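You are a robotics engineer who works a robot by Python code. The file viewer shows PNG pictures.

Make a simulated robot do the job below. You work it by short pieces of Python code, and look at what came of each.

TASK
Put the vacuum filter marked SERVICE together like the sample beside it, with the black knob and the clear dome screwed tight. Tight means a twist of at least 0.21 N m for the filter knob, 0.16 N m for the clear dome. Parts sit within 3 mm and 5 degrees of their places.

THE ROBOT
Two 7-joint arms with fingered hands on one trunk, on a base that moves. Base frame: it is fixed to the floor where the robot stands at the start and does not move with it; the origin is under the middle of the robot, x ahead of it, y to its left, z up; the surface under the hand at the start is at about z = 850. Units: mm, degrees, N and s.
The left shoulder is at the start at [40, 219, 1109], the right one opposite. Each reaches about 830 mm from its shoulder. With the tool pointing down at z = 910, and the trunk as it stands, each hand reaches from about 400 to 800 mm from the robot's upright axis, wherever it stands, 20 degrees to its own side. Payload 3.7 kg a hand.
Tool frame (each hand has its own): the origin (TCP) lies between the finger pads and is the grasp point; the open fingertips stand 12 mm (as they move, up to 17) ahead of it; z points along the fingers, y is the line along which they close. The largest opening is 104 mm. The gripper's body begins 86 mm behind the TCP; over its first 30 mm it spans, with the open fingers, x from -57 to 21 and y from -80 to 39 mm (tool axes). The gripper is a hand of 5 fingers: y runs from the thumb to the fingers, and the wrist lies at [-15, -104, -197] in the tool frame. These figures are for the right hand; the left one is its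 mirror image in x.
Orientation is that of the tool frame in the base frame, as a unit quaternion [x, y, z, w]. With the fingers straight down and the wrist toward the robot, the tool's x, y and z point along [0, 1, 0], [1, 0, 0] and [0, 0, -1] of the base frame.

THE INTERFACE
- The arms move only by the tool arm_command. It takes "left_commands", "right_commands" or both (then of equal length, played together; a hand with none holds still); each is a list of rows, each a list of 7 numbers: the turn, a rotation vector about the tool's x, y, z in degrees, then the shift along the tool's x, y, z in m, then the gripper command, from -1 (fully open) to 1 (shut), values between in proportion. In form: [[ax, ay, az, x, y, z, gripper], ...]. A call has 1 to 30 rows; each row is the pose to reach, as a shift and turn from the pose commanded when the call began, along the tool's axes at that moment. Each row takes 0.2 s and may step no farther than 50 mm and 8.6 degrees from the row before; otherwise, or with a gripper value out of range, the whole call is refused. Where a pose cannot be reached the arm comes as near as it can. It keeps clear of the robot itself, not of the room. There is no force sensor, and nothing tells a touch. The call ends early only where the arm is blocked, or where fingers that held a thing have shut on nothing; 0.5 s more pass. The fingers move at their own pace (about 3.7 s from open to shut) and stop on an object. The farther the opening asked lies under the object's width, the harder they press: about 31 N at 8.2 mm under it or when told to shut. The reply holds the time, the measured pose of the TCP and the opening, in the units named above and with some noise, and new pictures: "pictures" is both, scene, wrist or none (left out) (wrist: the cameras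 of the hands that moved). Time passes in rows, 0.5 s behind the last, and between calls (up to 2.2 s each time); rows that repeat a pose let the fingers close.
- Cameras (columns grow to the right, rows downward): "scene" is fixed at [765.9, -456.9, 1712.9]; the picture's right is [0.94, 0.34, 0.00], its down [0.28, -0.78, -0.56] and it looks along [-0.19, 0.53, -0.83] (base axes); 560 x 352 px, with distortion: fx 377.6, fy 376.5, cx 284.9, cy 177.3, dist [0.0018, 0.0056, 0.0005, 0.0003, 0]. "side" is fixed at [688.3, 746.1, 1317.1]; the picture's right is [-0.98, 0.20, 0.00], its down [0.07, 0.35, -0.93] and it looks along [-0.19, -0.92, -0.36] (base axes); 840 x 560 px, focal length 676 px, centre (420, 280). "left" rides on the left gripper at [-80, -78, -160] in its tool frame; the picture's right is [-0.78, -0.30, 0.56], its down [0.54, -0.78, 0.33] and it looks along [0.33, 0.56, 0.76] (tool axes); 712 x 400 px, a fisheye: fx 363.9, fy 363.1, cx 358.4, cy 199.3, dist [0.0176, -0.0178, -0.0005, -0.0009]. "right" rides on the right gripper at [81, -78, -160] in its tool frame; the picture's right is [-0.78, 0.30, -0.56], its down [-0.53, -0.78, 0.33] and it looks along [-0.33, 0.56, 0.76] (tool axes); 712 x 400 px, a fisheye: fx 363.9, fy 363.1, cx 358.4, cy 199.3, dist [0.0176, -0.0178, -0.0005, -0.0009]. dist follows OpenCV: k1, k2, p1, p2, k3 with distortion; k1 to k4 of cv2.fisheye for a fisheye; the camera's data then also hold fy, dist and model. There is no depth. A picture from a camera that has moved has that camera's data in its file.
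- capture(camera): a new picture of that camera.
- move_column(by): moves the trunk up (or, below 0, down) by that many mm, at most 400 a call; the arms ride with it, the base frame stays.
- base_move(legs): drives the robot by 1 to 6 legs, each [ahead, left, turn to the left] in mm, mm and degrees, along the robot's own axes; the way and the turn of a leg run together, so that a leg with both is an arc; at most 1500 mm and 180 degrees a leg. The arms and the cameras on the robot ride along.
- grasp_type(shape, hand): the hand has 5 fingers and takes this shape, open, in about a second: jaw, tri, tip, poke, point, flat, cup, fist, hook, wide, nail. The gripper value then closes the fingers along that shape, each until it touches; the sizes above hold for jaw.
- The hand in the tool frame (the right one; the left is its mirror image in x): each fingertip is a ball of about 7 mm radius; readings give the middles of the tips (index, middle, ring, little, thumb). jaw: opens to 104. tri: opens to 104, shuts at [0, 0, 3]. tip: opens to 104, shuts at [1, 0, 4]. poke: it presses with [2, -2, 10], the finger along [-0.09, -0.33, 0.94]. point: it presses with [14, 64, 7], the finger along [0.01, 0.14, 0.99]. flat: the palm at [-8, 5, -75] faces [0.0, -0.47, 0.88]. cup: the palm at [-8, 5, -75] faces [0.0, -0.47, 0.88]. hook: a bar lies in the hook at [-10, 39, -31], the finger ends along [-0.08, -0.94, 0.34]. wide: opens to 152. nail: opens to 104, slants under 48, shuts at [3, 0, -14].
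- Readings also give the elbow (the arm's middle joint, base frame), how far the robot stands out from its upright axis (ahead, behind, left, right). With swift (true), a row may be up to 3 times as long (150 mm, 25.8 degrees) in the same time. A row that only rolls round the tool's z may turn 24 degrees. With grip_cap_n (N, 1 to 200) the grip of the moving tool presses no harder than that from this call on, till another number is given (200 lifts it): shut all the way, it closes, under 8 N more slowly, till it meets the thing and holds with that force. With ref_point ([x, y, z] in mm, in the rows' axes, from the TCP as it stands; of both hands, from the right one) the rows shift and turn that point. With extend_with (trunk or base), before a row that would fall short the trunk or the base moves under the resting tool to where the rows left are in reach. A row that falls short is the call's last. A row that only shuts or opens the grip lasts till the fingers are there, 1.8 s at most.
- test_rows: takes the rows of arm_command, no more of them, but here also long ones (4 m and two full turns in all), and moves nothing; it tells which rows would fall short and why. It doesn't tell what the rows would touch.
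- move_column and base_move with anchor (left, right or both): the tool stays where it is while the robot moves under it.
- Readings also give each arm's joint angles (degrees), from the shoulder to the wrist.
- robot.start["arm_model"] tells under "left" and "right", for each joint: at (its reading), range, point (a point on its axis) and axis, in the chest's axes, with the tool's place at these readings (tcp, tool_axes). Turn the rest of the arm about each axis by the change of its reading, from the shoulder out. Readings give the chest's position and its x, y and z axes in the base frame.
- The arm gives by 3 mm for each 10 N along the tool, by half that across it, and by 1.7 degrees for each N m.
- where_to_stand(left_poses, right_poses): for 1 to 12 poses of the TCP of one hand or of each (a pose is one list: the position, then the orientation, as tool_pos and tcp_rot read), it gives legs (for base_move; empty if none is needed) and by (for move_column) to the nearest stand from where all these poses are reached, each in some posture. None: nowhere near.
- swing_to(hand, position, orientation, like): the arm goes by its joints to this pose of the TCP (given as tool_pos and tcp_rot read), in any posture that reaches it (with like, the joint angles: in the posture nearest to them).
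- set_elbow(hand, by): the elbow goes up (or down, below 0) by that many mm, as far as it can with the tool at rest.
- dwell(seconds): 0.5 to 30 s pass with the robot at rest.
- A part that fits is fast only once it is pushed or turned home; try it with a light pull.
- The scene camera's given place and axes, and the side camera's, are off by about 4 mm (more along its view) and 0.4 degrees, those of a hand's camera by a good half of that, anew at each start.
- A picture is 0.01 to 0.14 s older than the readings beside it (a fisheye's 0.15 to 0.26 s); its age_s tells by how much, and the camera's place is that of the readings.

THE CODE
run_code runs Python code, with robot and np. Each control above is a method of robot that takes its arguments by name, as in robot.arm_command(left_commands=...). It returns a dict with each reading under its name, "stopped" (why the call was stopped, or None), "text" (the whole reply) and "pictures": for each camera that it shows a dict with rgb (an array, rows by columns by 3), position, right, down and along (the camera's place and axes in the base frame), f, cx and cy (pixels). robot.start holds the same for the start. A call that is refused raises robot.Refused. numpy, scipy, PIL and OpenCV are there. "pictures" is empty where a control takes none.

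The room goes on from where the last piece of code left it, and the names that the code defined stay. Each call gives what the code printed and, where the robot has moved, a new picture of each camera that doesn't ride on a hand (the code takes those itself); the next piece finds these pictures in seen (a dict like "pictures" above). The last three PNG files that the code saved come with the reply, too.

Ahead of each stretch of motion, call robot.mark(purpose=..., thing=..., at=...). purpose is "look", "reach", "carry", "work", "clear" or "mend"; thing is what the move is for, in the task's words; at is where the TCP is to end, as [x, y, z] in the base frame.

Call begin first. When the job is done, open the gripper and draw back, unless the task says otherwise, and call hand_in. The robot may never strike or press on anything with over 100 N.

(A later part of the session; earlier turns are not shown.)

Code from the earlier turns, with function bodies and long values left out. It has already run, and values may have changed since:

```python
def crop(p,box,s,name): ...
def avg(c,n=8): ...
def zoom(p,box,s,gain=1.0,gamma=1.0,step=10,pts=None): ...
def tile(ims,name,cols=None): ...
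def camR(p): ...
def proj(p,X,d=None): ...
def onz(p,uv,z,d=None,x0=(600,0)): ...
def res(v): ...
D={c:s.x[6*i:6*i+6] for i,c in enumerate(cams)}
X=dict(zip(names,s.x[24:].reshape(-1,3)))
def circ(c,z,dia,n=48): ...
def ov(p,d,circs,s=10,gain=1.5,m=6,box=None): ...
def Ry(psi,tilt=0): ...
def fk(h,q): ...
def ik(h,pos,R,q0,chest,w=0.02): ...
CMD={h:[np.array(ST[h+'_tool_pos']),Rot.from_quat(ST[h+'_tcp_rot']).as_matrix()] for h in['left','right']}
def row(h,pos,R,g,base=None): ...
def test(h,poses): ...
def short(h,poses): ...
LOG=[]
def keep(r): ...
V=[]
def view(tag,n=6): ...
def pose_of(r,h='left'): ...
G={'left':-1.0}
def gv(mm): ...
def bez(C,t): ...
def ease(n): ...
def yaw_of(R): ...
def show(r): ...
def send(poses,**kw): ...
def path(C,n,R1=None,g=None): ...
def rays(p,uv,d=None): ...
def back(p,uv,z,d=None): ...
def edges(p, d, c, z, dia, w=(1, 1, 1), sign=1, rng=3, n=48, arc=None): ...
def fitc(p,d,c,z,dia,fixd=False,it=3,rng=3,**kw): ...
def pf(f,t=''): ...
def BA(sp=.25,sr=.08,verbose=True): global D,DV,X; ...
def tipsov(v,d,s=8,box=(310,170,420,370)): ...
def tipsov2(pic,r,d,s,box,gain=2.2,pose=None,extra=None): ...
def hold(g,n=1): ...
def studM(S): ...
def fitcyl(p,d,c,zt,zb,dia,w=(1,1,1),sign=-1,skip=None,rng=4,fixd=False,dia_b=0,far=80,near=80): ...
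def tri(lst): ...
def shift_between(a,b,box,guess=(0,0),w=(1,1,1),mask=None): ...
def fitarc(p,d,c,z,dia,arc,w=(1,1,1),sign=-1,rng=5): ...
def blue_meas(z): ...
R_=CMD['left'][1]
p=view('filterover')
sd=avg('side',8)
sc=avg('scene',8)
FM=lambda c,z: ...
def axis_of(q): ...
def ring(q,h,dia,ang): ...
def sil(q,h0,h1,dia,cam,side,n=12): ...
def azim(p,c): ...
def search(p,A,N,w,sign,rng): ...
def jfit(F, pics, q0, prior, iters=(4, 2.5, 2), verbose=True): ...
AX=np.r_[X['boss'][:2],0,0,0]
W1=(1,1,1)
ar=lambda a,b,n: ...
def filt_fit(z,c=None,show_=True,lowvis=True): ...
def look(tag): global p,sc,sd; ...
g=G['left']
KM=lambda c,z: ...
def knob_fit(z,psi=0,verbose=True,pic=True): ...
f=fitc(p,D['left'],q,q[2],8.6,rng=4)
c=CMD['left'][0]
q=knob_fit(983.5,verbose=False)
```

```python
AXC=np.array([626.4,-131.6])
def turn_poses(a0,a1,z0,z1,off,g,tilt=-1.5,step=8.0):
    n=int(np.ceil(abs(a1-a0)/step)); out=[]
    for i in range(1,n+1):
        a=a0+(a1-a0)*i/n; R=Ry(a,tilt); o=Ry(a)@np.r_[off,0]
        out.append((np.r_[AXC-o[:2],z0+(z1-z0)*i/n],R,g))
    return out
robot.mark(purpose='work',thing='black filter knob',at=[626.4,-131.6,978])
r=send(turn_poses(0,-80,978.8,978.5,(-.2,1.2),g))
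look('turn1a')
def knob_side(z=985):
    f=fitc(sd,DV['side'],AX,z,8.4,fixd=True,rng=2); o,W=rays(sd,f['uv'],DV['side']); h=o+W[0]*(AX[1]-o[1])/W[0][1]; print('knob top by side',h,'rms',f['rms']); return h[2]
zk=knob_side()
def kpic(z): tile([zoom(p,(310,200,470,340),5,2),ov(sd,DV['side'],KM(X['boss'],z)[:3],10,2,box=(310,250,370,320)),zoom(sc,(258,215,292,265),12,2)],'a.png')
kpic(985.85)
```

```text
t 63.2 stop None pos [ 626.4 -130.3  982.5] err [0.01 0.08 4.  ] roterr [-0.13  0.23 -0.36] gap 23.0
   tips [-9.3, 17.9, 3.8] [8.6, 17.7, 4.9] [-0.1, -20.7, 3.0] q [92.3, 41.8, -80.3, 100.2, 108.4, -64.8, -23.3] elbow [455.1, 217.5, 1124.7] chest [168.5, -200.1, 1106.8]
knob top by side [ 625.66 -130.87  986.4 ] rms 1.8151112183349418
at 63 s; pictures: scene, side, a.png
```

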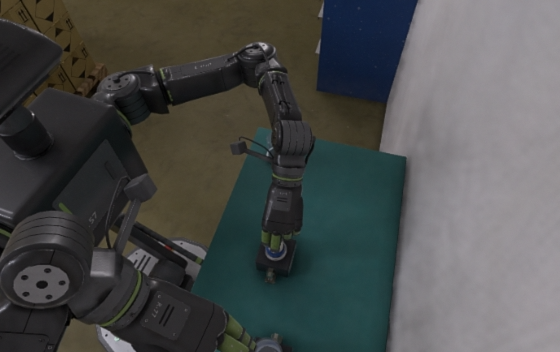

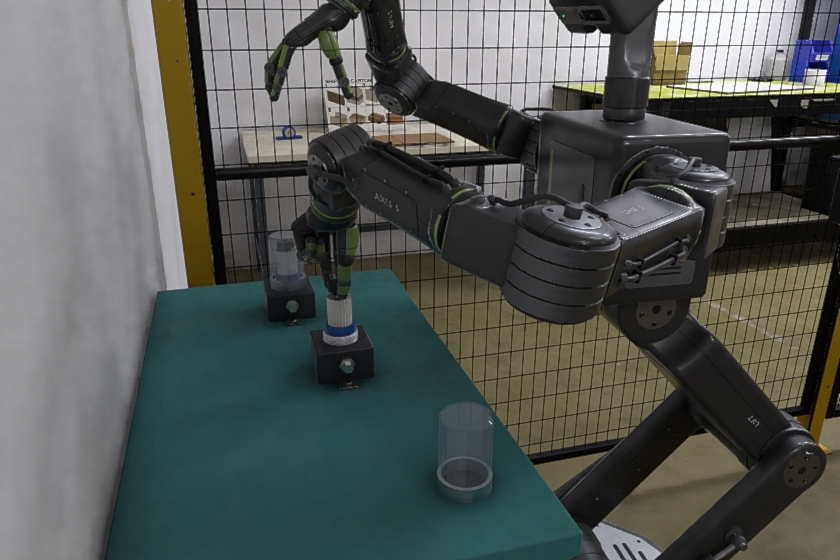

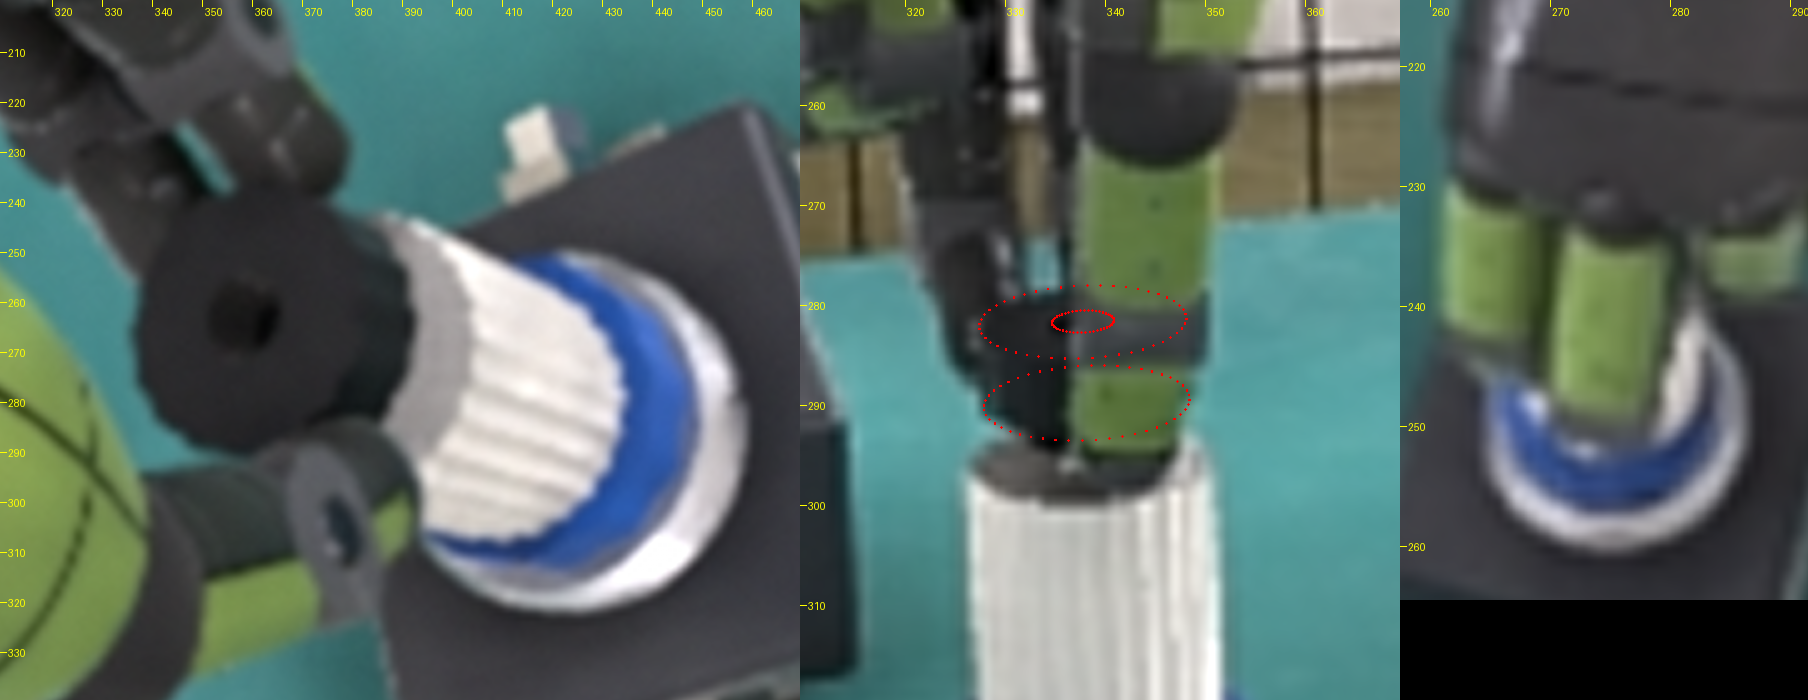

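```python
r=send(turn_poses(-80,-165,978.5,978.3,(-.2,1.2),g))
look('turn1b'); zk=knob_side(); kpic(985.85)
def knob_hand(pic,z=985,plot=None):
    # knob height and knurl phase from the hand camera alone
    al=azim(pic,AX); pics={'left':(pic,D['left'])}
    F=[('toprim','left',lambda q:ring(q,0,28.3,ar(al+5,al+75,16)),(0,1,0),1,.4),
       ('botrim','left',lambda q:ring(q,-12,28.3,ar(al+175,al+255,20)),(0,1,0),1,.4),
       ('boss','left',lambda q:ring(AX,900.7,49.2,ar(al+100,al+260,30)),(1,0,0),-1,.4),
       ('filtbot','left',lambda q:ring(AX,925,33.5,ar(al+105,al+255,24)),(1,0,0),-1,.8)]
    q,pts=jfit(F,pics,np.r_[AX[:2],z,0,0],[.05,.05,5,.05,.05],verbose=False); return q
for v in V[-3:]: knob_hand(v['p'])
```

```text
t 65.8 stop None pos [ 627.6 -132.   981.1] err [-0.01 -0.52  2.8 ] roterr [-0.21  0.6  -0.05] gap 23.6
   tips [-9.1, 18.4, 3.0] [8.6, 17.7, 4.9] [-0.6, -18.9, 3.3] q [95.0, 13.7, -85.4, 58.6, 127.9, -114.3, -109.5] elbow [515.6, 72.6, 1137.8] chest [167.9, -202.1, 1107.8]
knob top by side [ 626.17 -130.87  985.07] rms 0.26196308418748543
q [ 626.04 -130.87  985.76   -0.      0.     -0.58   -0.85    0.1 ] 
sd [0.05 0.05 0.49 0.05 0.05 0.3  0.29 0.9 ]
q [ 626.06 -130.85  986.24    0.     -0.     -0.31   -0.26    1.52] 
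sd [0.05 0.06 0.68 0.05 0.05 0.48 0.35 1.31]
q [ 626.1  -130.9   984.53   -0.      0.     -2.04    0.98   -0.17] 
sd [0.1  0.06 0.52 0.05 0.05 0.25 0.38 0.96]
at 66 s; pictures: scene, side, a.png
```

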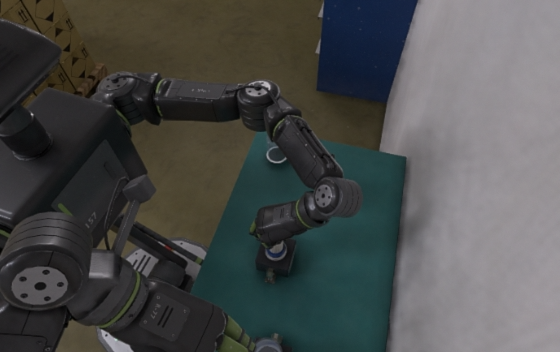

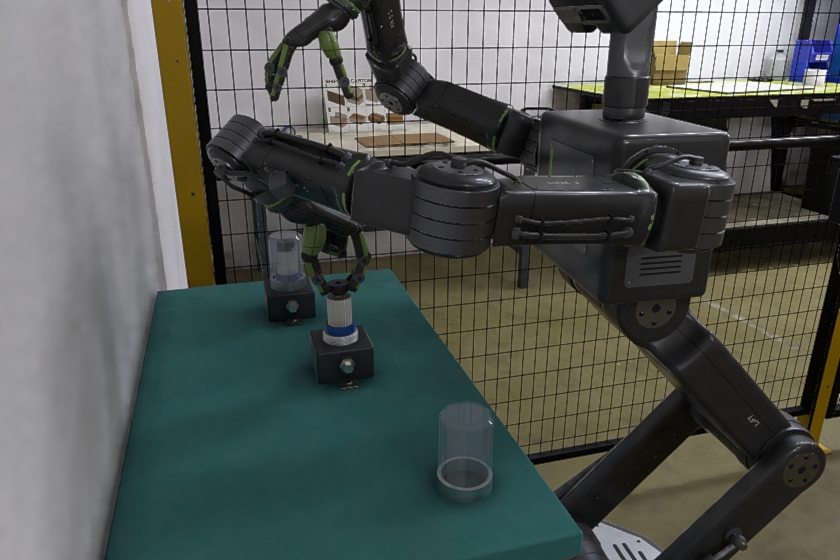

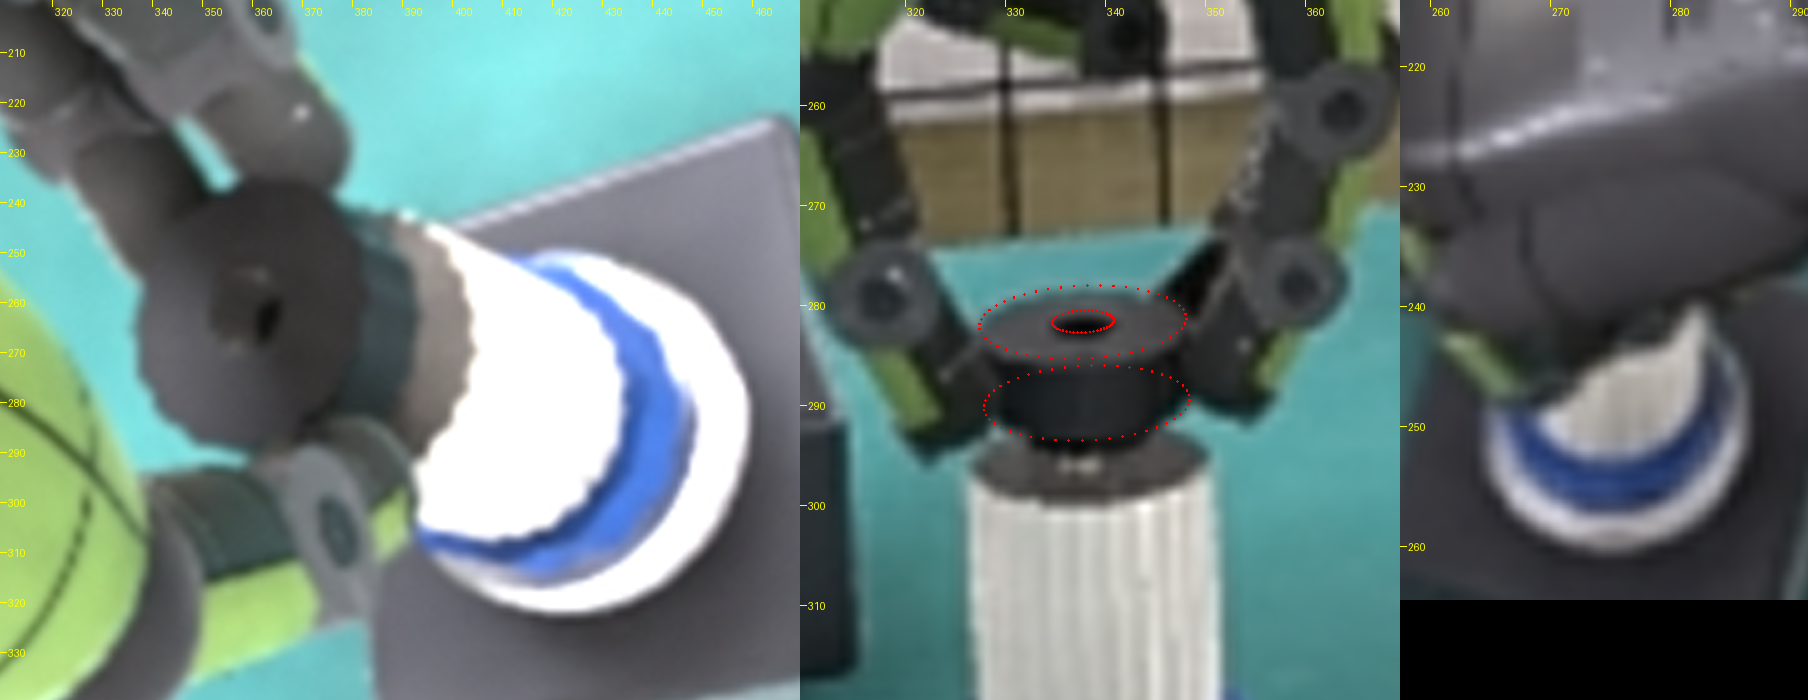

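```python
def rolls(a0,a1,z,g,step,z1=None):
    n=int(np.ceil(abs(a1-a0)/step))+1; w=np.ones(n); w[0]=w[-1]=.5; t=np.cumsum(w)/w.sum()
    return [(np.r_[AXC,z if z1 is None else z+(z1-z)*u],Ry(a0+(a1-a0)*u),g) for u in t]
def send_roll(poses,**kw):
    # keeps the rotation vector continuous past 180 degrees
    rows=[]; prev=np.zeros(3)
    for p_,R,g_ in poses:
        rw=np.array(row('left',p_,R,g_)); v=rw[:3]; n=np.linalg.norm(v)
        if n>1e-6:
            alt=v*(1-360/n)
            if np.linalg.norm(alt-prev)<np.linalg.norm(v-prev): v=alt
        prev=v; rows.append([float(x) for x in np.r_[v,rw[3:]]])
    r=keep(robot.arm_command(left_commands=rows,**kw))
    CMD['left']=[np.array(poses[-1][0],float),poses[-1][1]]; G['left']=poses[-1][2]; LOG[-1]['cmd']=[CMD['left'][0].copy(),CMD['left'][1].copy()]
    show(r)
    if r['stopped']: print(r['text'])
    return r
go_=gv(40); gc=gv(19)
ps=hold(go_)+[(np.r_[AXC,980.7],Ry(-158),go_)]+rolls(-158,80,980.7,go_,20)
ps+=[(ps[-1][0],ps[-1][1],gc)]
r=send_roll(ps,grip_cap_n=8)
look('regrip2'); zk=knob_side(); kpic(985)
```

```text
t 71.3 stop None pos [ 625.1 -132.6  982.7] err [-1.3 -1.   2. ] roterr [-0.09  0.24 -0.21] gap 24.5
   tips [-8.8, 18.4, 4.4] [8.1, 17.4, 3.0] [0.0, -18.2, 3.5] q [119.5, 5.6, -114.1, 88.8, 104.2, -105.4, 152.1] elbow [488.1, 29.9, 1257.5] chest [168.3, -202.0, 1108.2]
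knob top by side [ 626.26 -130.87  985.51] rms 1.5346217878403952
at 71 s; pictures: scene, side, a.png
```

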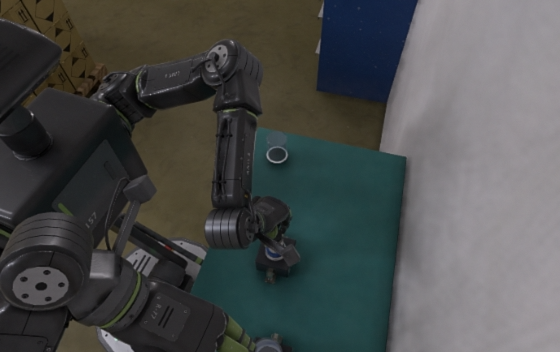

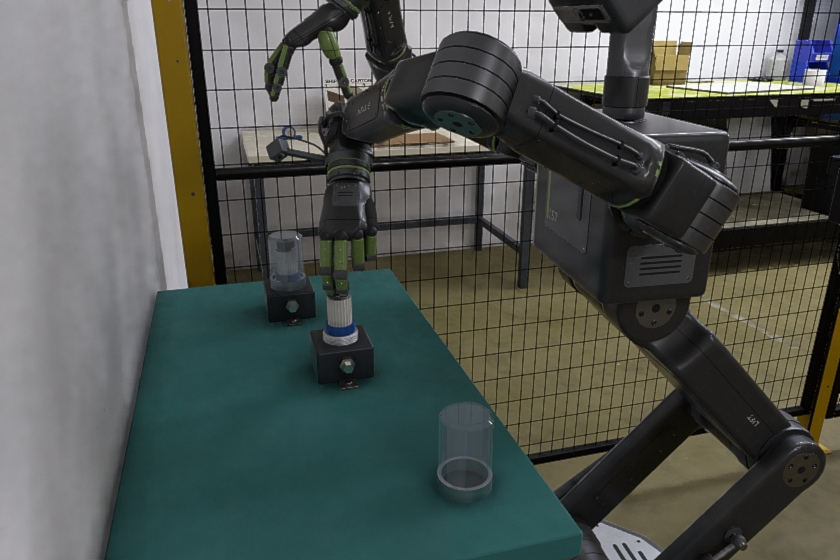

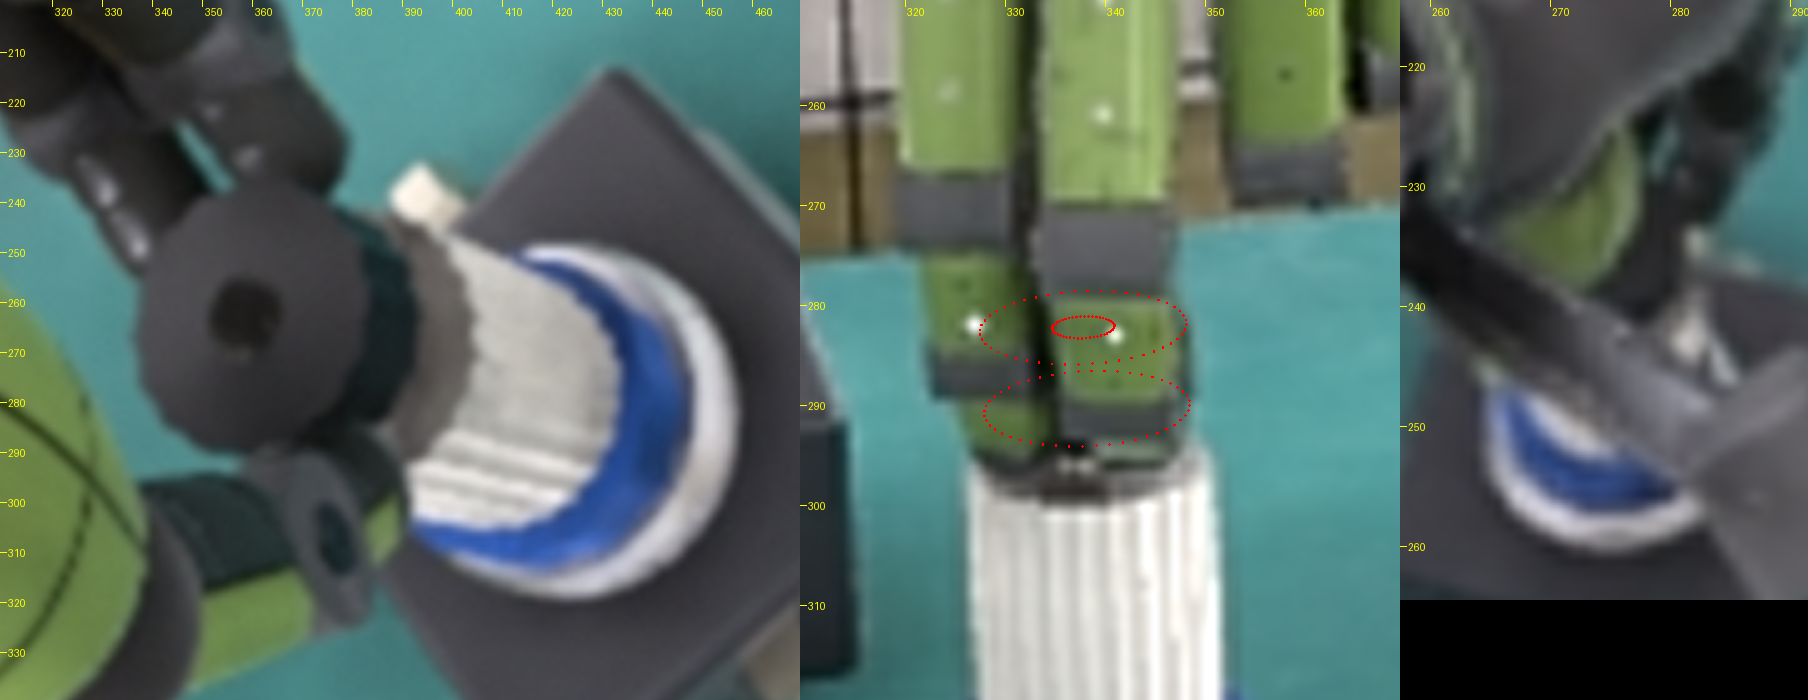

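```python
SIDE=[]
def knurl(pic,z):
    al=azim(pic,AX); out=[]
    f=fitcyl(pic,D['left'],back(pic,(358.5,263),z,D['left'])[0],z,z-12,28.3,w=(0,1,0),sign=1,fixd=True,far=70,near=60)
    E=edges(pic,D['left'],f['c'],z,28.3,(0,1,0),1,2,240,[(al+2,al+90)]); B=back(pic,E,z,D['left'])[:,:2]-f['c'][:2]
    a=(np.degrees(np.arctan2(B[:,1],B[:,0]))-al+180)%360-180; rr=np.hypot(*B.T); rr=rr-np.polyval(np.polyfit(a,rr,2),a)
    for n in (12,14,16,18):
        cc=(rr*np.exp(1j*n*np.radians(a))).mean()*2; out.append((n,round(abs(cc),2),round(np.degrees(np.angle(cc))/n,1)))
    return out
try:
    r=send_roll(rolls(80,-160,980.7,gc,12,979.6))
except robot.Refused as e:
    print('refused',e); r=send_roll(rolls(80,-160,980.7,gc,12))
look('turn2'); zk=knob_side(984); kpic(zk); SIDE.append(sd)
for v in V[-5:]: print(v['tag'],knurl(v['p'],985))
```

```text
t 76.0 stop None pos [ 626.  -132.1  981. ] err [-0.4 -0.5  1.4] roterr [-0.12  0.23 -0.21] gap 23.2
   tips [-7.9, 17.4, 3.6] [7.4, 17.4, 4.2] [0.3, -19.4, 2.9] q [96.9, 16.2, -88.4, 62.5, 130.3, -109.0, -105.4] elbow [512.7, 89.9, 1146.7] chest [168.6, -200.7, 1110.0]
knob top by side [ 626.31 -130.87  984.44] rms 0.32996467178211525
knobon4 [(12, np.float64(0.06), np.float64(-3.6)), (14, np.float64(0.2), np.float64(-1.8)), (16, np.float64(0.3), np.float64(3.2)), (18, np.float64(0.2), np.float64(7.1))]
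turn1a [(12, np.float64(0.04), np.float64(6.7)), (14, np.float64(0.11), np.float64(-1.2)), (16, np.float64(0.2), np.float64(4.3)), (18, np.float64(0.15), np.float64(8.0))]
turn1b [(12, np.float64(0.1), np.float64(-14.1)), (14, np.float64(0.18), np.float64(-3.7)), (16, np.float64(0.2), np.float64(3.4)), (18, np.float64(0.12), np.float64(8.9))]
regrip2 [(12, np.float64(0.07), np.float64(11.3)), (14, np.float64(0.1), np.float64(-4.0)), (16, np.float64(0.19), np.float64(3.1)), (18, np.float64(0.16), np.float64(7.8))]
turn2 [(12, np.float64(0.02), np.float64(4.8)), (14, np.float64(0.11), np.float64(0.9)), (16, np.float64(0.18), np.float64(6.1)), (18, np.float64(0.11), np.float64(-9.5))]
at 76 s; pictures: scene, side, a.png
```

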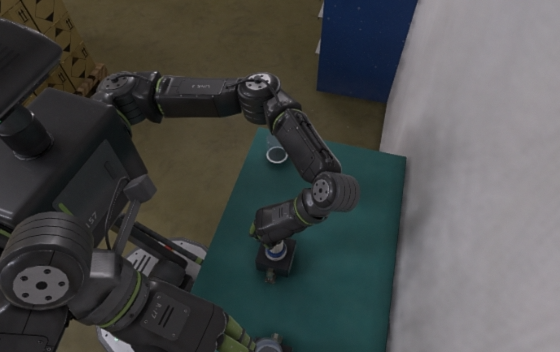

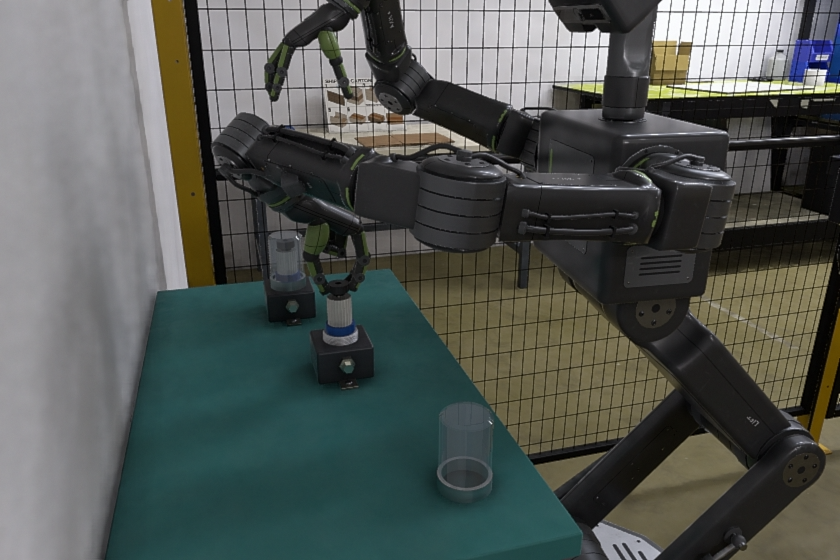

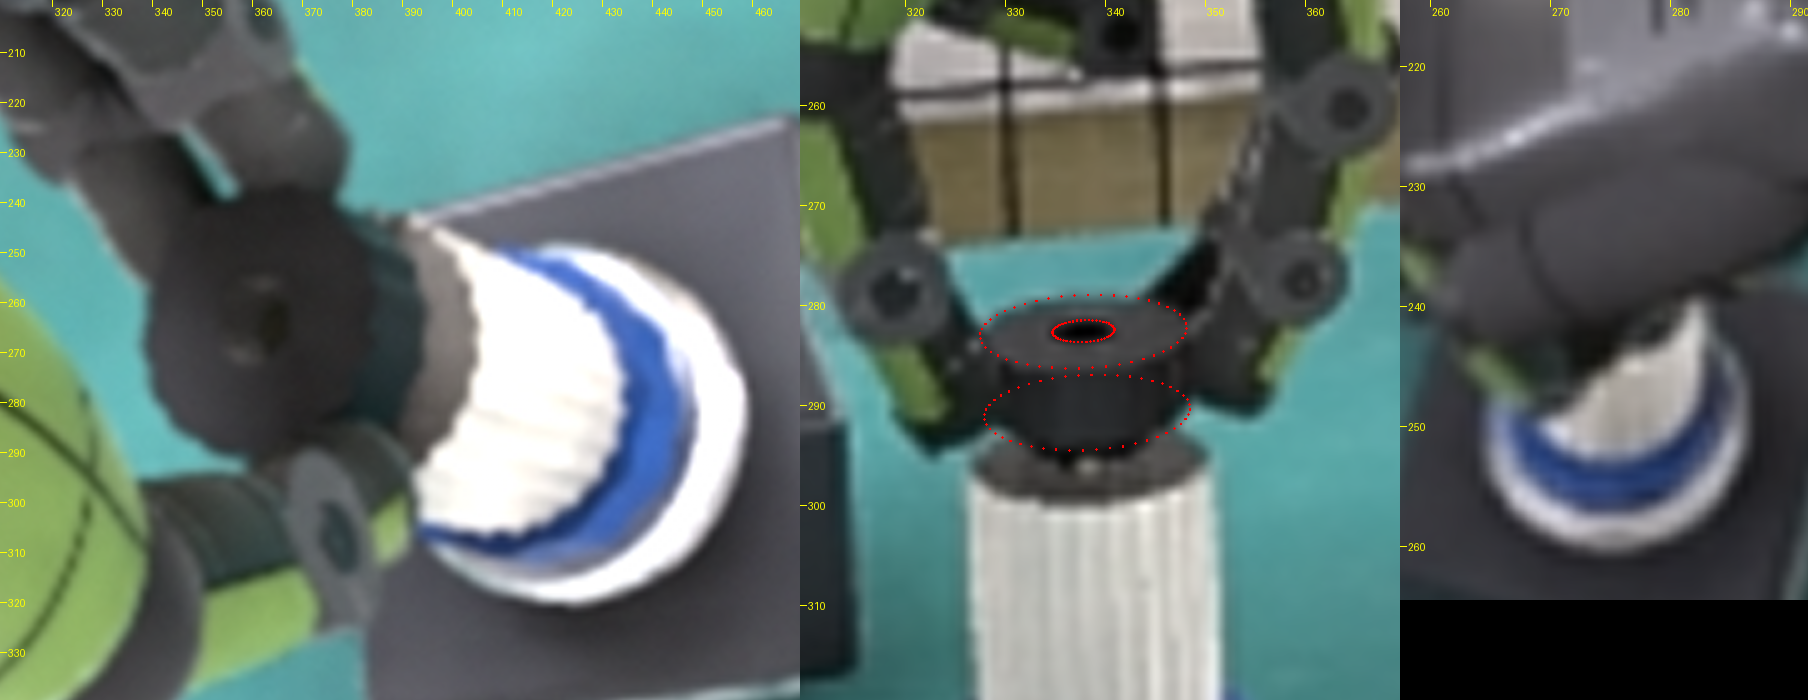

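```python
def kph(pic,z): return knurl(pic,z)[2][1:]
def stroke(n,zk,cap=8,a0=80,a1=-160):
    global r
    zc=zk-4.2; a=round(yaw_of(CMD['left'][1]))
    ps=hold(go_)+rolls(a,a0,CMD['left'][0][2],go_,20,zc); ps+=[(ps[-1][0],ps[-1][1],gc)]
    r=send_roll(ps,grip_cap_n=cap); assert not r['stopped'] and 20<r['left_finger_gap']<29
    pa=view('regrip%d'%n)
    r=send_roll(rolls(a0,a1,zc,gc,12,zc-(a0-a1)/360*1.25)); assert not r['stopped']
    look('turn%d'%n); z2=knob_side(zk-.8); SIDE.append(sd); print('phase',kph(pa,zk),kph(p,z2)); return z2
z3=stroke(3,zk)
z4=stroke(4,z3) if zk-z3>.45 else z3
kpic(z4)
```

```text
t 81.4 stop None pos [ 626.2 -132.6  981.1] err [-0.2  -1.    0.86] roterr [ 0.    0.   -0.33] gap 23.4
   tips [-9.4, 18.0, 4.0] [9.0, 18.9, 4.0] [-0.2, -19.1, 3.5] q [122.1, 4.1, -117.6, 88.5, 106.9, -102.3, 151.1] elbow [479.7, 24.3, 1271.5] chest [168.2, -200.9, 1109.8]
t 86.0 stop None pos [ 626.7 -129.6  980.6] err [0.3 2.  1.2] roterr [-0.32 -0.06 -0.21] gap 24.0
   tips [-9.4, 18.0, 4.0] [8.2, 20.1, 4.0] [-0.1, -18.5, 1.4] q [97.7, 16.6, -90.0, 62.8, 131.2, -108.0, -106.3] elbow [514.3, 92.1, 1149.2] chest [167.9, -201.3, 1107.3]
knob top by side [ 626.36 -130.87  983.47] rms 0.3089909958355534
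phase (np.float64(0.23), np.float64(-10.5)) (np.float64(0.24), np.float64(-7.9))
t 91.4 stop None pos [ 625.8 -132.7  981.1] err [-0.6  -1.1   1.83] roterr [ 0.11 -0.01 -0.1 ] gap 24.5
   tips [-9.1, 16.8, 2.8] [9.1, 18.4, 3.8] [-0.3, -20.3, 2.7] q [123.0, 3.8, -118.6, 88.6, 107.8, -101.5, 150.9] elbow [480.1, 22.2, 1273.8] chest [167.1, -200.0, 1107.4]
t 96.0 stop None pos [ 625.6 -130.6  979.2] err [-0.8   1.    0.76] roterr [-0.35  0.1   0.2 ] gap 21.9
   tips [-9.1, 18.1, 5.3] [9.1, 18.4, 3.8] [-0.2, -18.9, 3.6] q [97.6, 16.5, -90.0, 62.8, 131.3, -107.9, -106.0] elbow [514.0, 91.4, 1149.5] chest [167.3, -200.7, 1109.7]
knob top by side [ 626.35 -130.87  982.78] rms 0.3177025196513735
phase (np.float64(0.19), np.float64(-3.0)) (np.float64(0.23), np.float64(1.3))
at 96 s; pictures: scene, side, a.png
```

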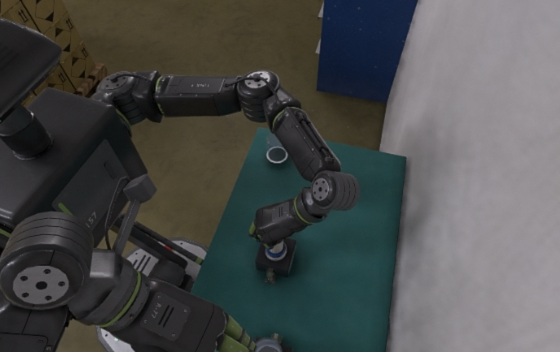

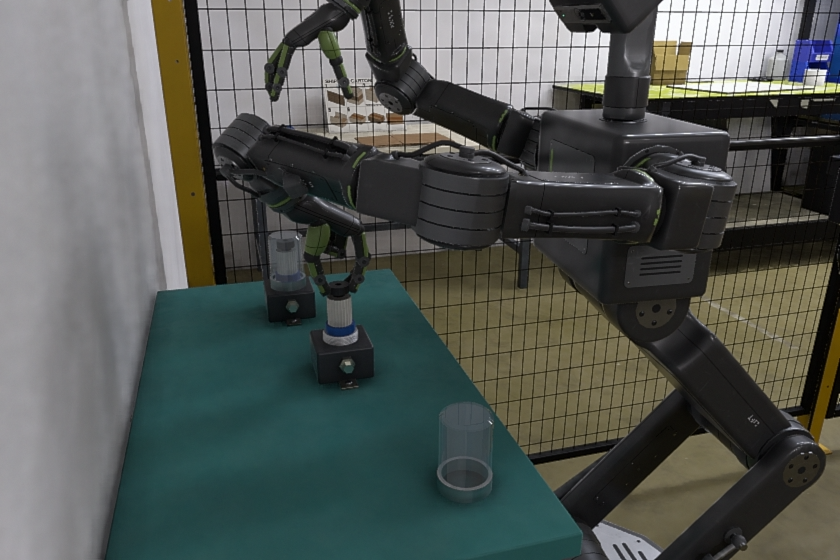

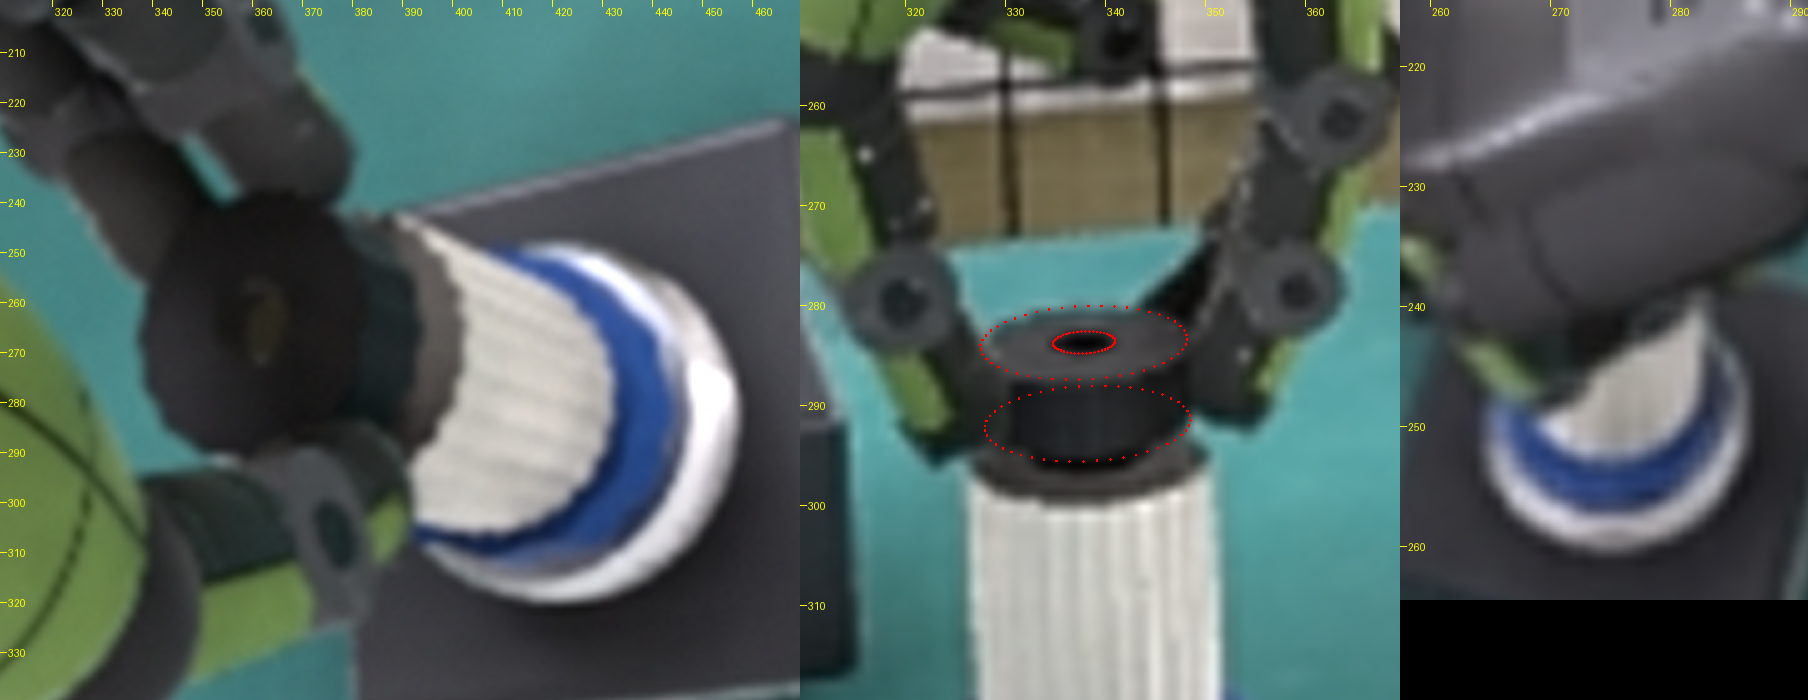

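```python
def regrip(n,zk,cap,a0=80,gc_=None):
    global r
    zc=zk-4.2; a=round(yaw_of(CMD['left'][1]))
    ps=hold(go_)+rolls(a,a0,CMD['left'][0][2],go_,20,zc); ps+=[(ps[-1][0],ps[-1][1],gc if gc_ is None else gc_)]
    r=send_roll(ps,grip_cap_n=cap); assert not r['stopped']
    pa=view('regrip%d'%n); return pa
def wrap(x,m): return (x+m/2)%m-m/2
def turn_to(a1,step=12,pitch=1.25,**kw):
    global r
    a=round(yaw_of(CMD['left'][1])); z=CMD['left'][0][2]
    r=send_roll(rolls(a,a1,z,G['left'],step,z-(a-a1)/360*pitch),**kw); return r
pa=regrip(5,z4,8); ph=kph(pa,z4)[1]; print(ph)
for a1 in (0,-80,-160):
    turn_to(a1); look('t5_%d'%a1); p2=kph(p,982)[1]; print('lag',wrap(p2-ph,22.5)); 
    if abs(wrap(p2-ph-1,22.5))>3.5: break
    ph=p2
zk=knob_side(982); kpic(zk)
```

```text
t 101.3 stop None pos [ 626.1 -133.3  979.5] err [-0.3  -1.7   0.92] roterr [ 0.11 -0.01 -0.21] gap 24.8
   tips [-8.5, 18.2, 4.5] [9.3, 18.9, 2.6] [-0.2, -20.5, 3.0] q [122.9, 3.8, -118.7, 88.7, 107.7, -101.3, 150.8] elbow [476.9, 23.6, 1271.1] chest [168.0, -201.4, 1106.5]
4.8
t 103.3 stop None pos [ 625.7 -133.   979.4] err [-0.7 -1.4  1.1] roterr [ 0.16  0.16 -0.16] gap 22.6
   tips [-8.5, 18.2, 4.5] [9.6, 17.8, 2.5] [-2.2, -19.5, 3.1] q [126.3, 27.8, -116.7, 117.9, 76.0, -66.6, 93.1] elbow [441.9, 153.0, 1274.1] chest [167.3, -201.3, 1108.0]
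lag 3.3999999999999986
t 105.3 stop None pos [ 626.7 -130.2  978.7] err [0.3  1.4  0.68] roterr [-0.01  0.11 -0.02] gap 22.3
   tips [-8.5, 18.2, 4.5] [8.9, 17.8, 4.5] [-0.7, -18.5, 3.0] q [107.1, 40.9, -100.3, 99.8, 119.0, -55.1, -27.5] elbow [451.6, 213.5, 1180.8] chest [167.3, -201.0, 1107.9]
lag 2.1000000000000014
t 107.4 stop None pos [ 627.  -130.3  978.2] err [0.6  1.3  0.46] roterr [-0.24  0.45  0.04] gap 23.7
   tips [-8.5, 18.2, 4.5] [8.9, 19.0, 3.4] [0.5, -18.8, 2.5] q [97.4, 16.5, -89.8, 62.8, 131.1, -108.1, -106.0] elbow [514.2, 87.6, 1148.6] chest [169.3, -200.6, 1108.3]
lag -2.4000000000000004
knob top by side [ 626.18 -130.87  981.85] rms 0.3257634834157839
at 107 s; pictures: scene, side, a.png
```

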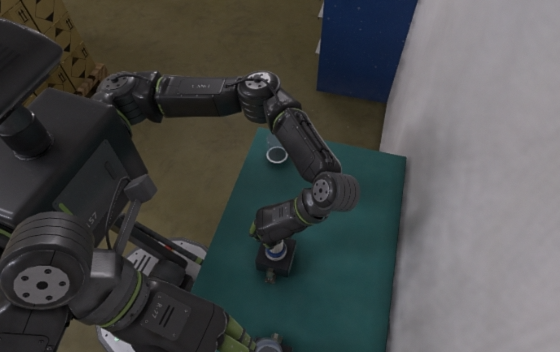

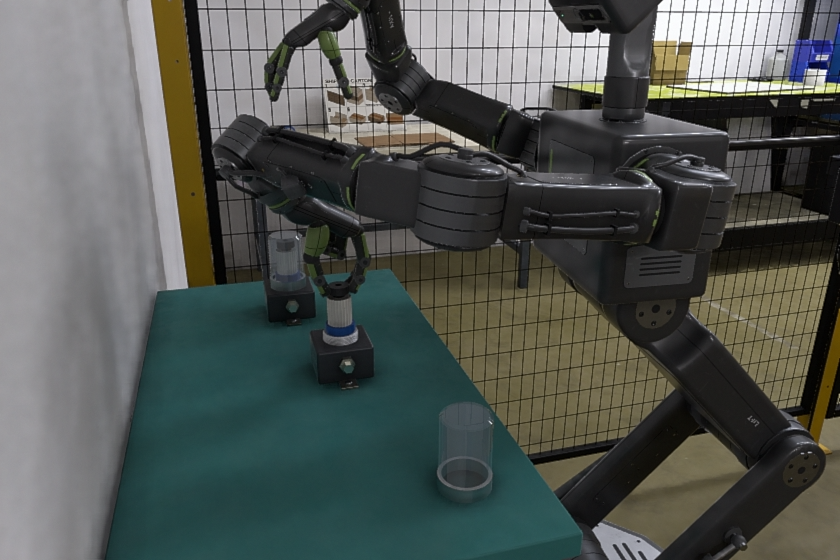

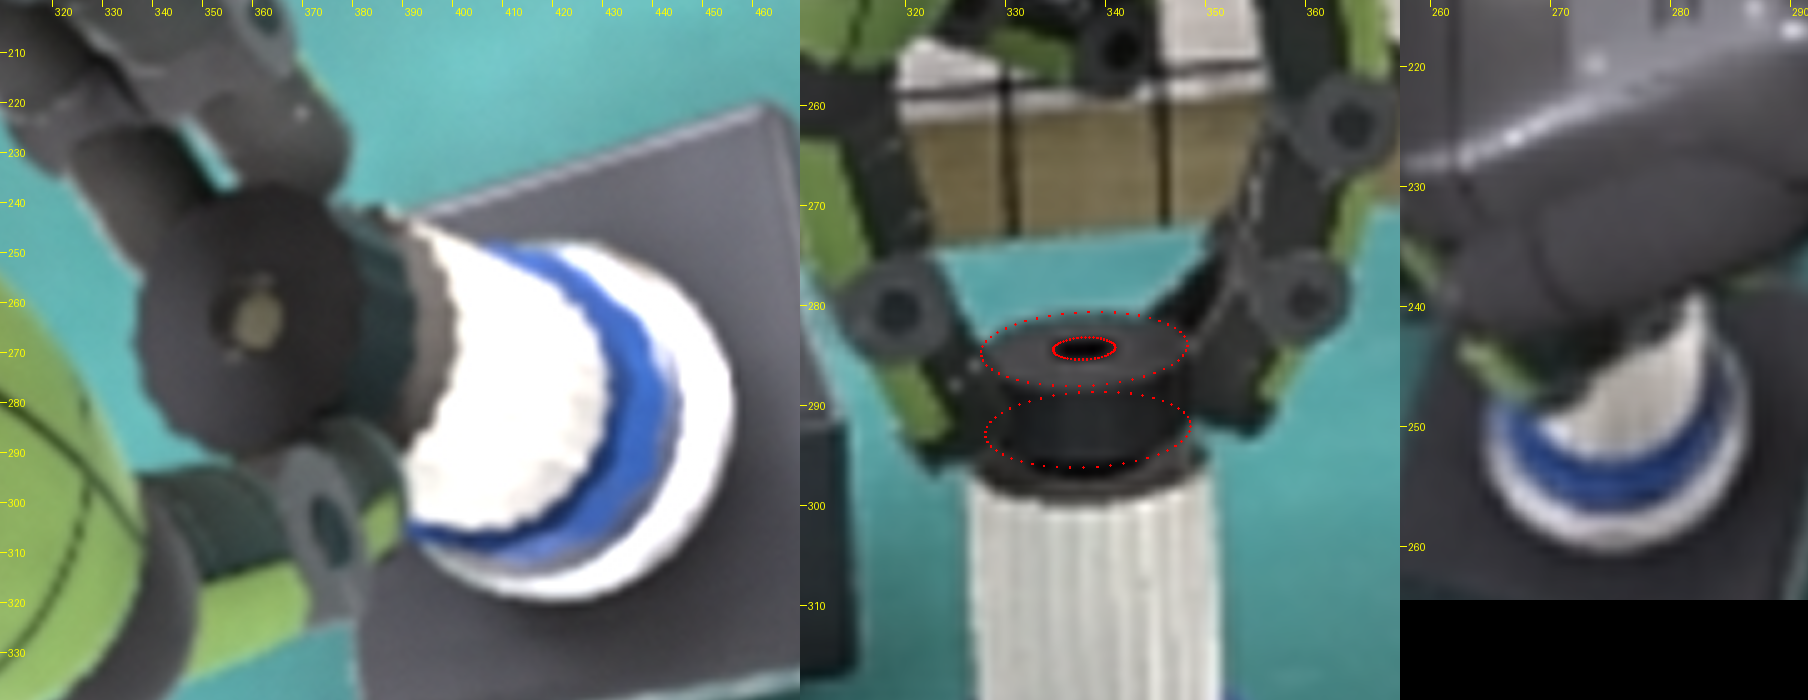

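```python
z5=zk
pa=regrip(6,z5+1,8); ph=kph(pa,z5)[1]; print(ph)
for a1 in (0,-80,-160):
    turn_to(a1); look('t6_%d'%a1); p2=kph(p,981.5)[1]; print('lag',wrap(p2-ph,22.5)); 
    if a1!=-80: knob_side(981.5)
    if abs(wrap(p2-ph-1,22.5))>3.8: break
    ph=p2
kpic(981)
```

```text
t 112.8 stop None pos [ 625.3 -131.6  979.2] err [-1.1   0.    0.55] roterr [ 0.34 -0.03 -0.1 ] gap 24.2
   tips [-8.4, 18.7, 3.6] [9.2, 18.5, 3.4] [0.2, -19.9, 1.9] q [122.8, 3.7, -118.7, 88.8, 107.8, -101.4, 151.1] elbow [475.7, 21.6, 1274.2] chest [168.1, -202.4, 1107.6]
-9.3
t 114.9 stop None pos [ 624.6 -131.5  978.5] err [-1.8   0.1   0.13] roterr [ 0.08  0.08 -0.32] gap 23.8
   tips [-8.0, 18.2, 3.4] [9.2, 18.5, 3.4] [-0.8, -20.4, 3.0] q [126.1, 27.9, -116.7, 118.1, 75.7, -66.5, 93.0] elbow [443.3, 150.4, 1269.2] chest [166.0, -199.3, 1107.1]
lag 2.9000000000000004
knob top by side [ 626.   -130.87  981.66] rms 0.3970416149969235
t 116.8 stop None pos [ 627.  -132.3  978.9] err [ 0.6 -0.7  0.8] roterr [-0.22 -0.13  0.21] gap 22.9
   tips [-9.6, 18.0, 3.5] [9.2, 18.5, 3.4] [-0.2, -20.4, 2.5] q [107.2, 40.9, -100.5, 100.2, 118.8, -54.5, -27.3] elbow [447.3, 210.1, 1180.7] chest [166.2, -198.8, 1106.9]
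lag 1.1999999999999993
t 118.8 stop None pos [ 627.9 -131.6  978.7] err [1.5  0.   0.88] roterr [-0.41  0.01  0.04] gap 23.2
   tips [-7.8, 19.0, 4.4] [9.2, 18.5, 3.4] [-0.3, -19.2, 3.3] q [97.9, 16.5, -90.8, 62.9, 131.6, -107.3, -106.4] elbow [511.0, 88.9, 1150.9] chest [168.0, -200.5, 1108.5]
lag -1.1999999999999993
knob top by side [ 625.78 -130.87  981.72] rms 0.7433665859797279
at 119 s; pictures: scene, side, a.png
```

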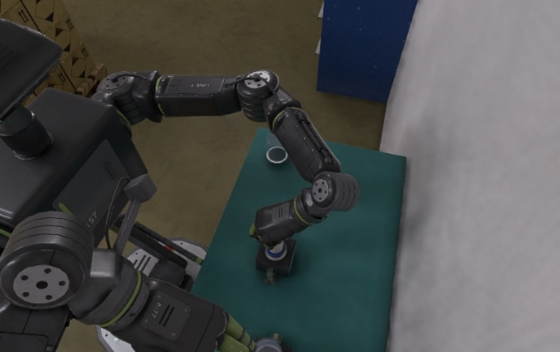

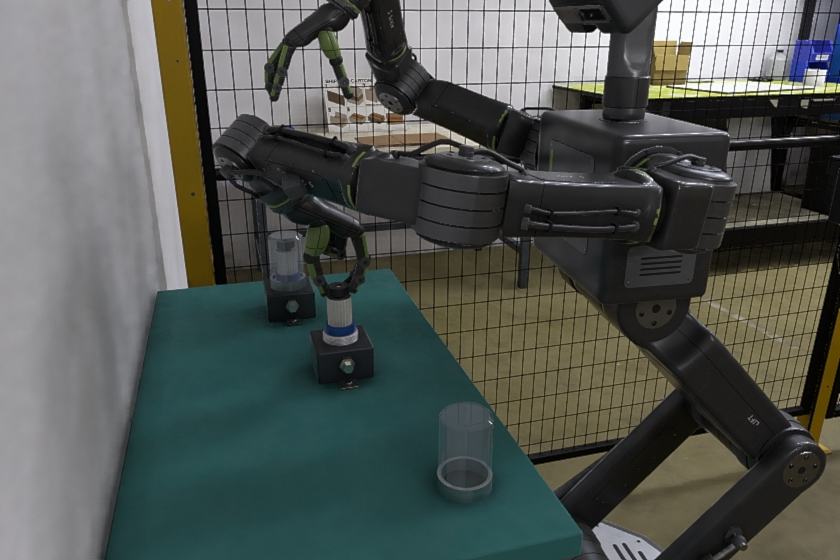

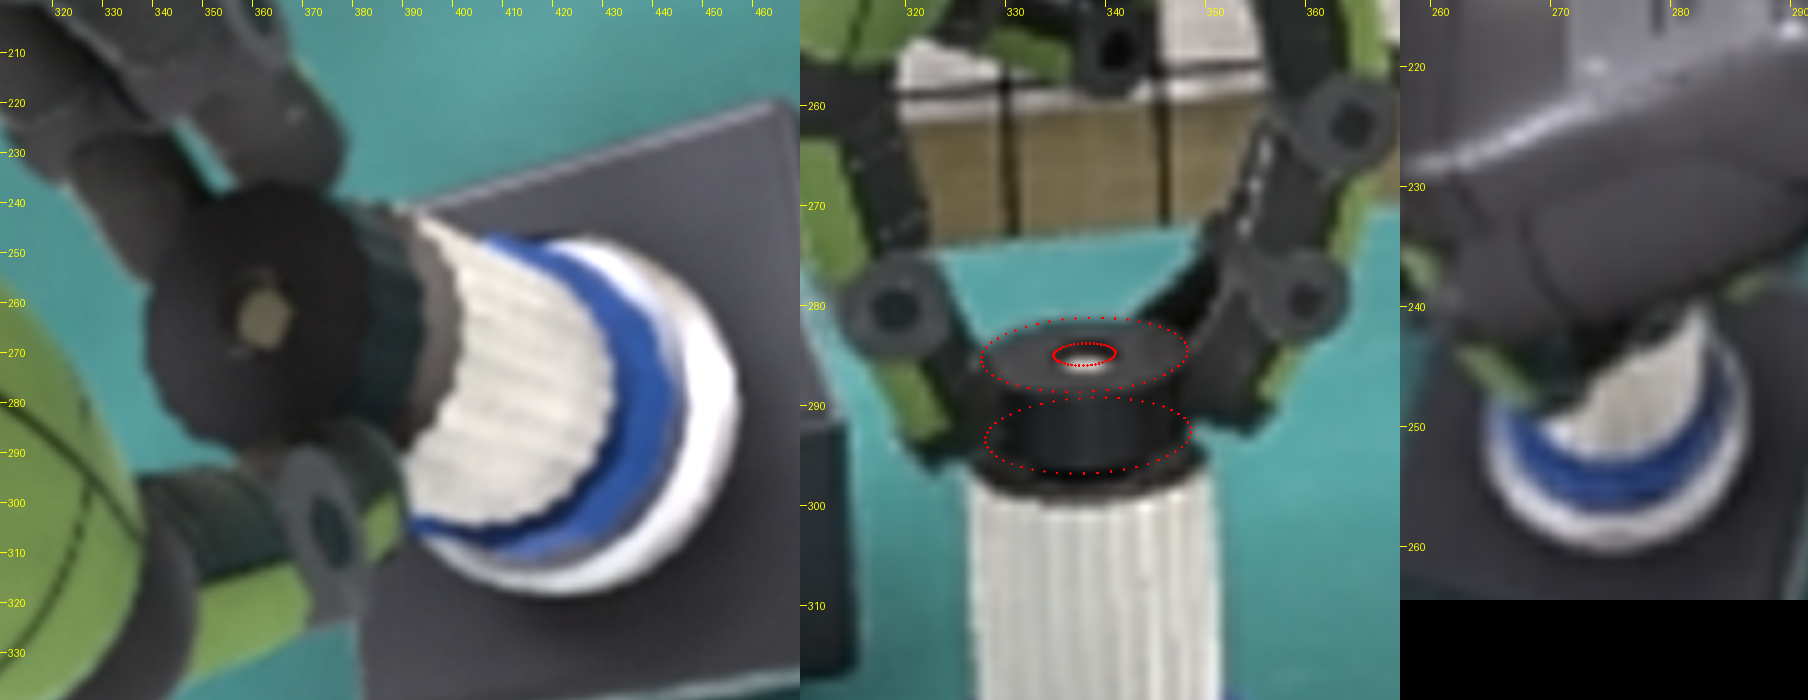

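```python
def knob_rim(pic,z):
    as_=azim(pic,AX); E=edges(pic,DV['side'],AX,z,28.3,W1,-1,2,96,[(as_+140,as_+220)])
    zs=np.arange(z-3,z+3,.02); e=[np.mean(np.linalg.norm(back(pic,E,zz,DV['side'])[:,:2]-AX[:2],axis=1))-14.15 for zz in zs]; return round(zs[np.argmin(np.abs(e))],2)
print([knob_rim(s_,z) for s_,z in zip(SIDE,(984.4,983.5,982.8))],knob_rim(sd,981)); SIDE.append(sd)
pa=regrip(7,982,8); ph=kph(pa,981)[1]; print(ph)
for a1 in (40,0,-40,-80,-120,-160):
    turn_to(a1); look('t7_%d'%a1); p2=kph(p,981)[1]; print(a1,'lag',wrap(p2-ph,22.5)); 
    if a1 in (0,-160): print(knob_rim(sd,981))
    if abs(wrap(p2-ph-.7,22.5))>3.3: break
    ph=p2
kpic(980.7)
```

```text
[np.float64(984.06), np.float64(983.12), np.float64(982.46)] 980.74
t 124.7 stop None pos [ 625.9 -131.6  978.5] err [-0.5  0.   0.7] roterr [ 0.01  0.11 -0.21] gap 24.9
   tips [-9.4, 17.1, 4.3] [9.3, 18.6, 3.4] [1.7, -21.5, 3.0] q [123.3, 3.7, -119.4, 88.9, 108.2, -100.6, 150.8] elbow [477.8, 23.0, 1274.0] chest [168.8, -200.5, 1106.8]
-0.7
t 126.1 stop None pos [ 626.2 -131.5  978.7] err [-0.2   0.1   1.04] roterr [0.2  0.16 0.2 ] gap 23.9
   tips [-9.4, 17.1, 4.3] [9.1, 18.0, 3.5] [1.7, -21.5, 3.0] q [126.4, 13.4, -117.3, 107.0, 89.8, -86.4, 125.9] elbow [466.0, 76.6, 1286.0] chest [168.8, -200.9, 1107.2]
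40 lag -1.0999999999999996
t 128.2 stop None pos [ 625.6 -131.9  978.2] err [-0.8  -0.3   0.68] roterr [0.08 0.24 0.  ] gap 25.0
   tips [-9.4, 18.3, 4.1] [9.1, 18.0, 3.5] [0.6, -20.1, 2.8] q [125.5, 27.9, -116.2, 118.1, 75.4, -67.2, 93.4] elbow [444.9, 153.4, 1269.6] chest [168.6, -200.7, 1109.1]
0 lag 9.100000000000001
980.46
at 128 s; pictures: scene, side, a.png
```

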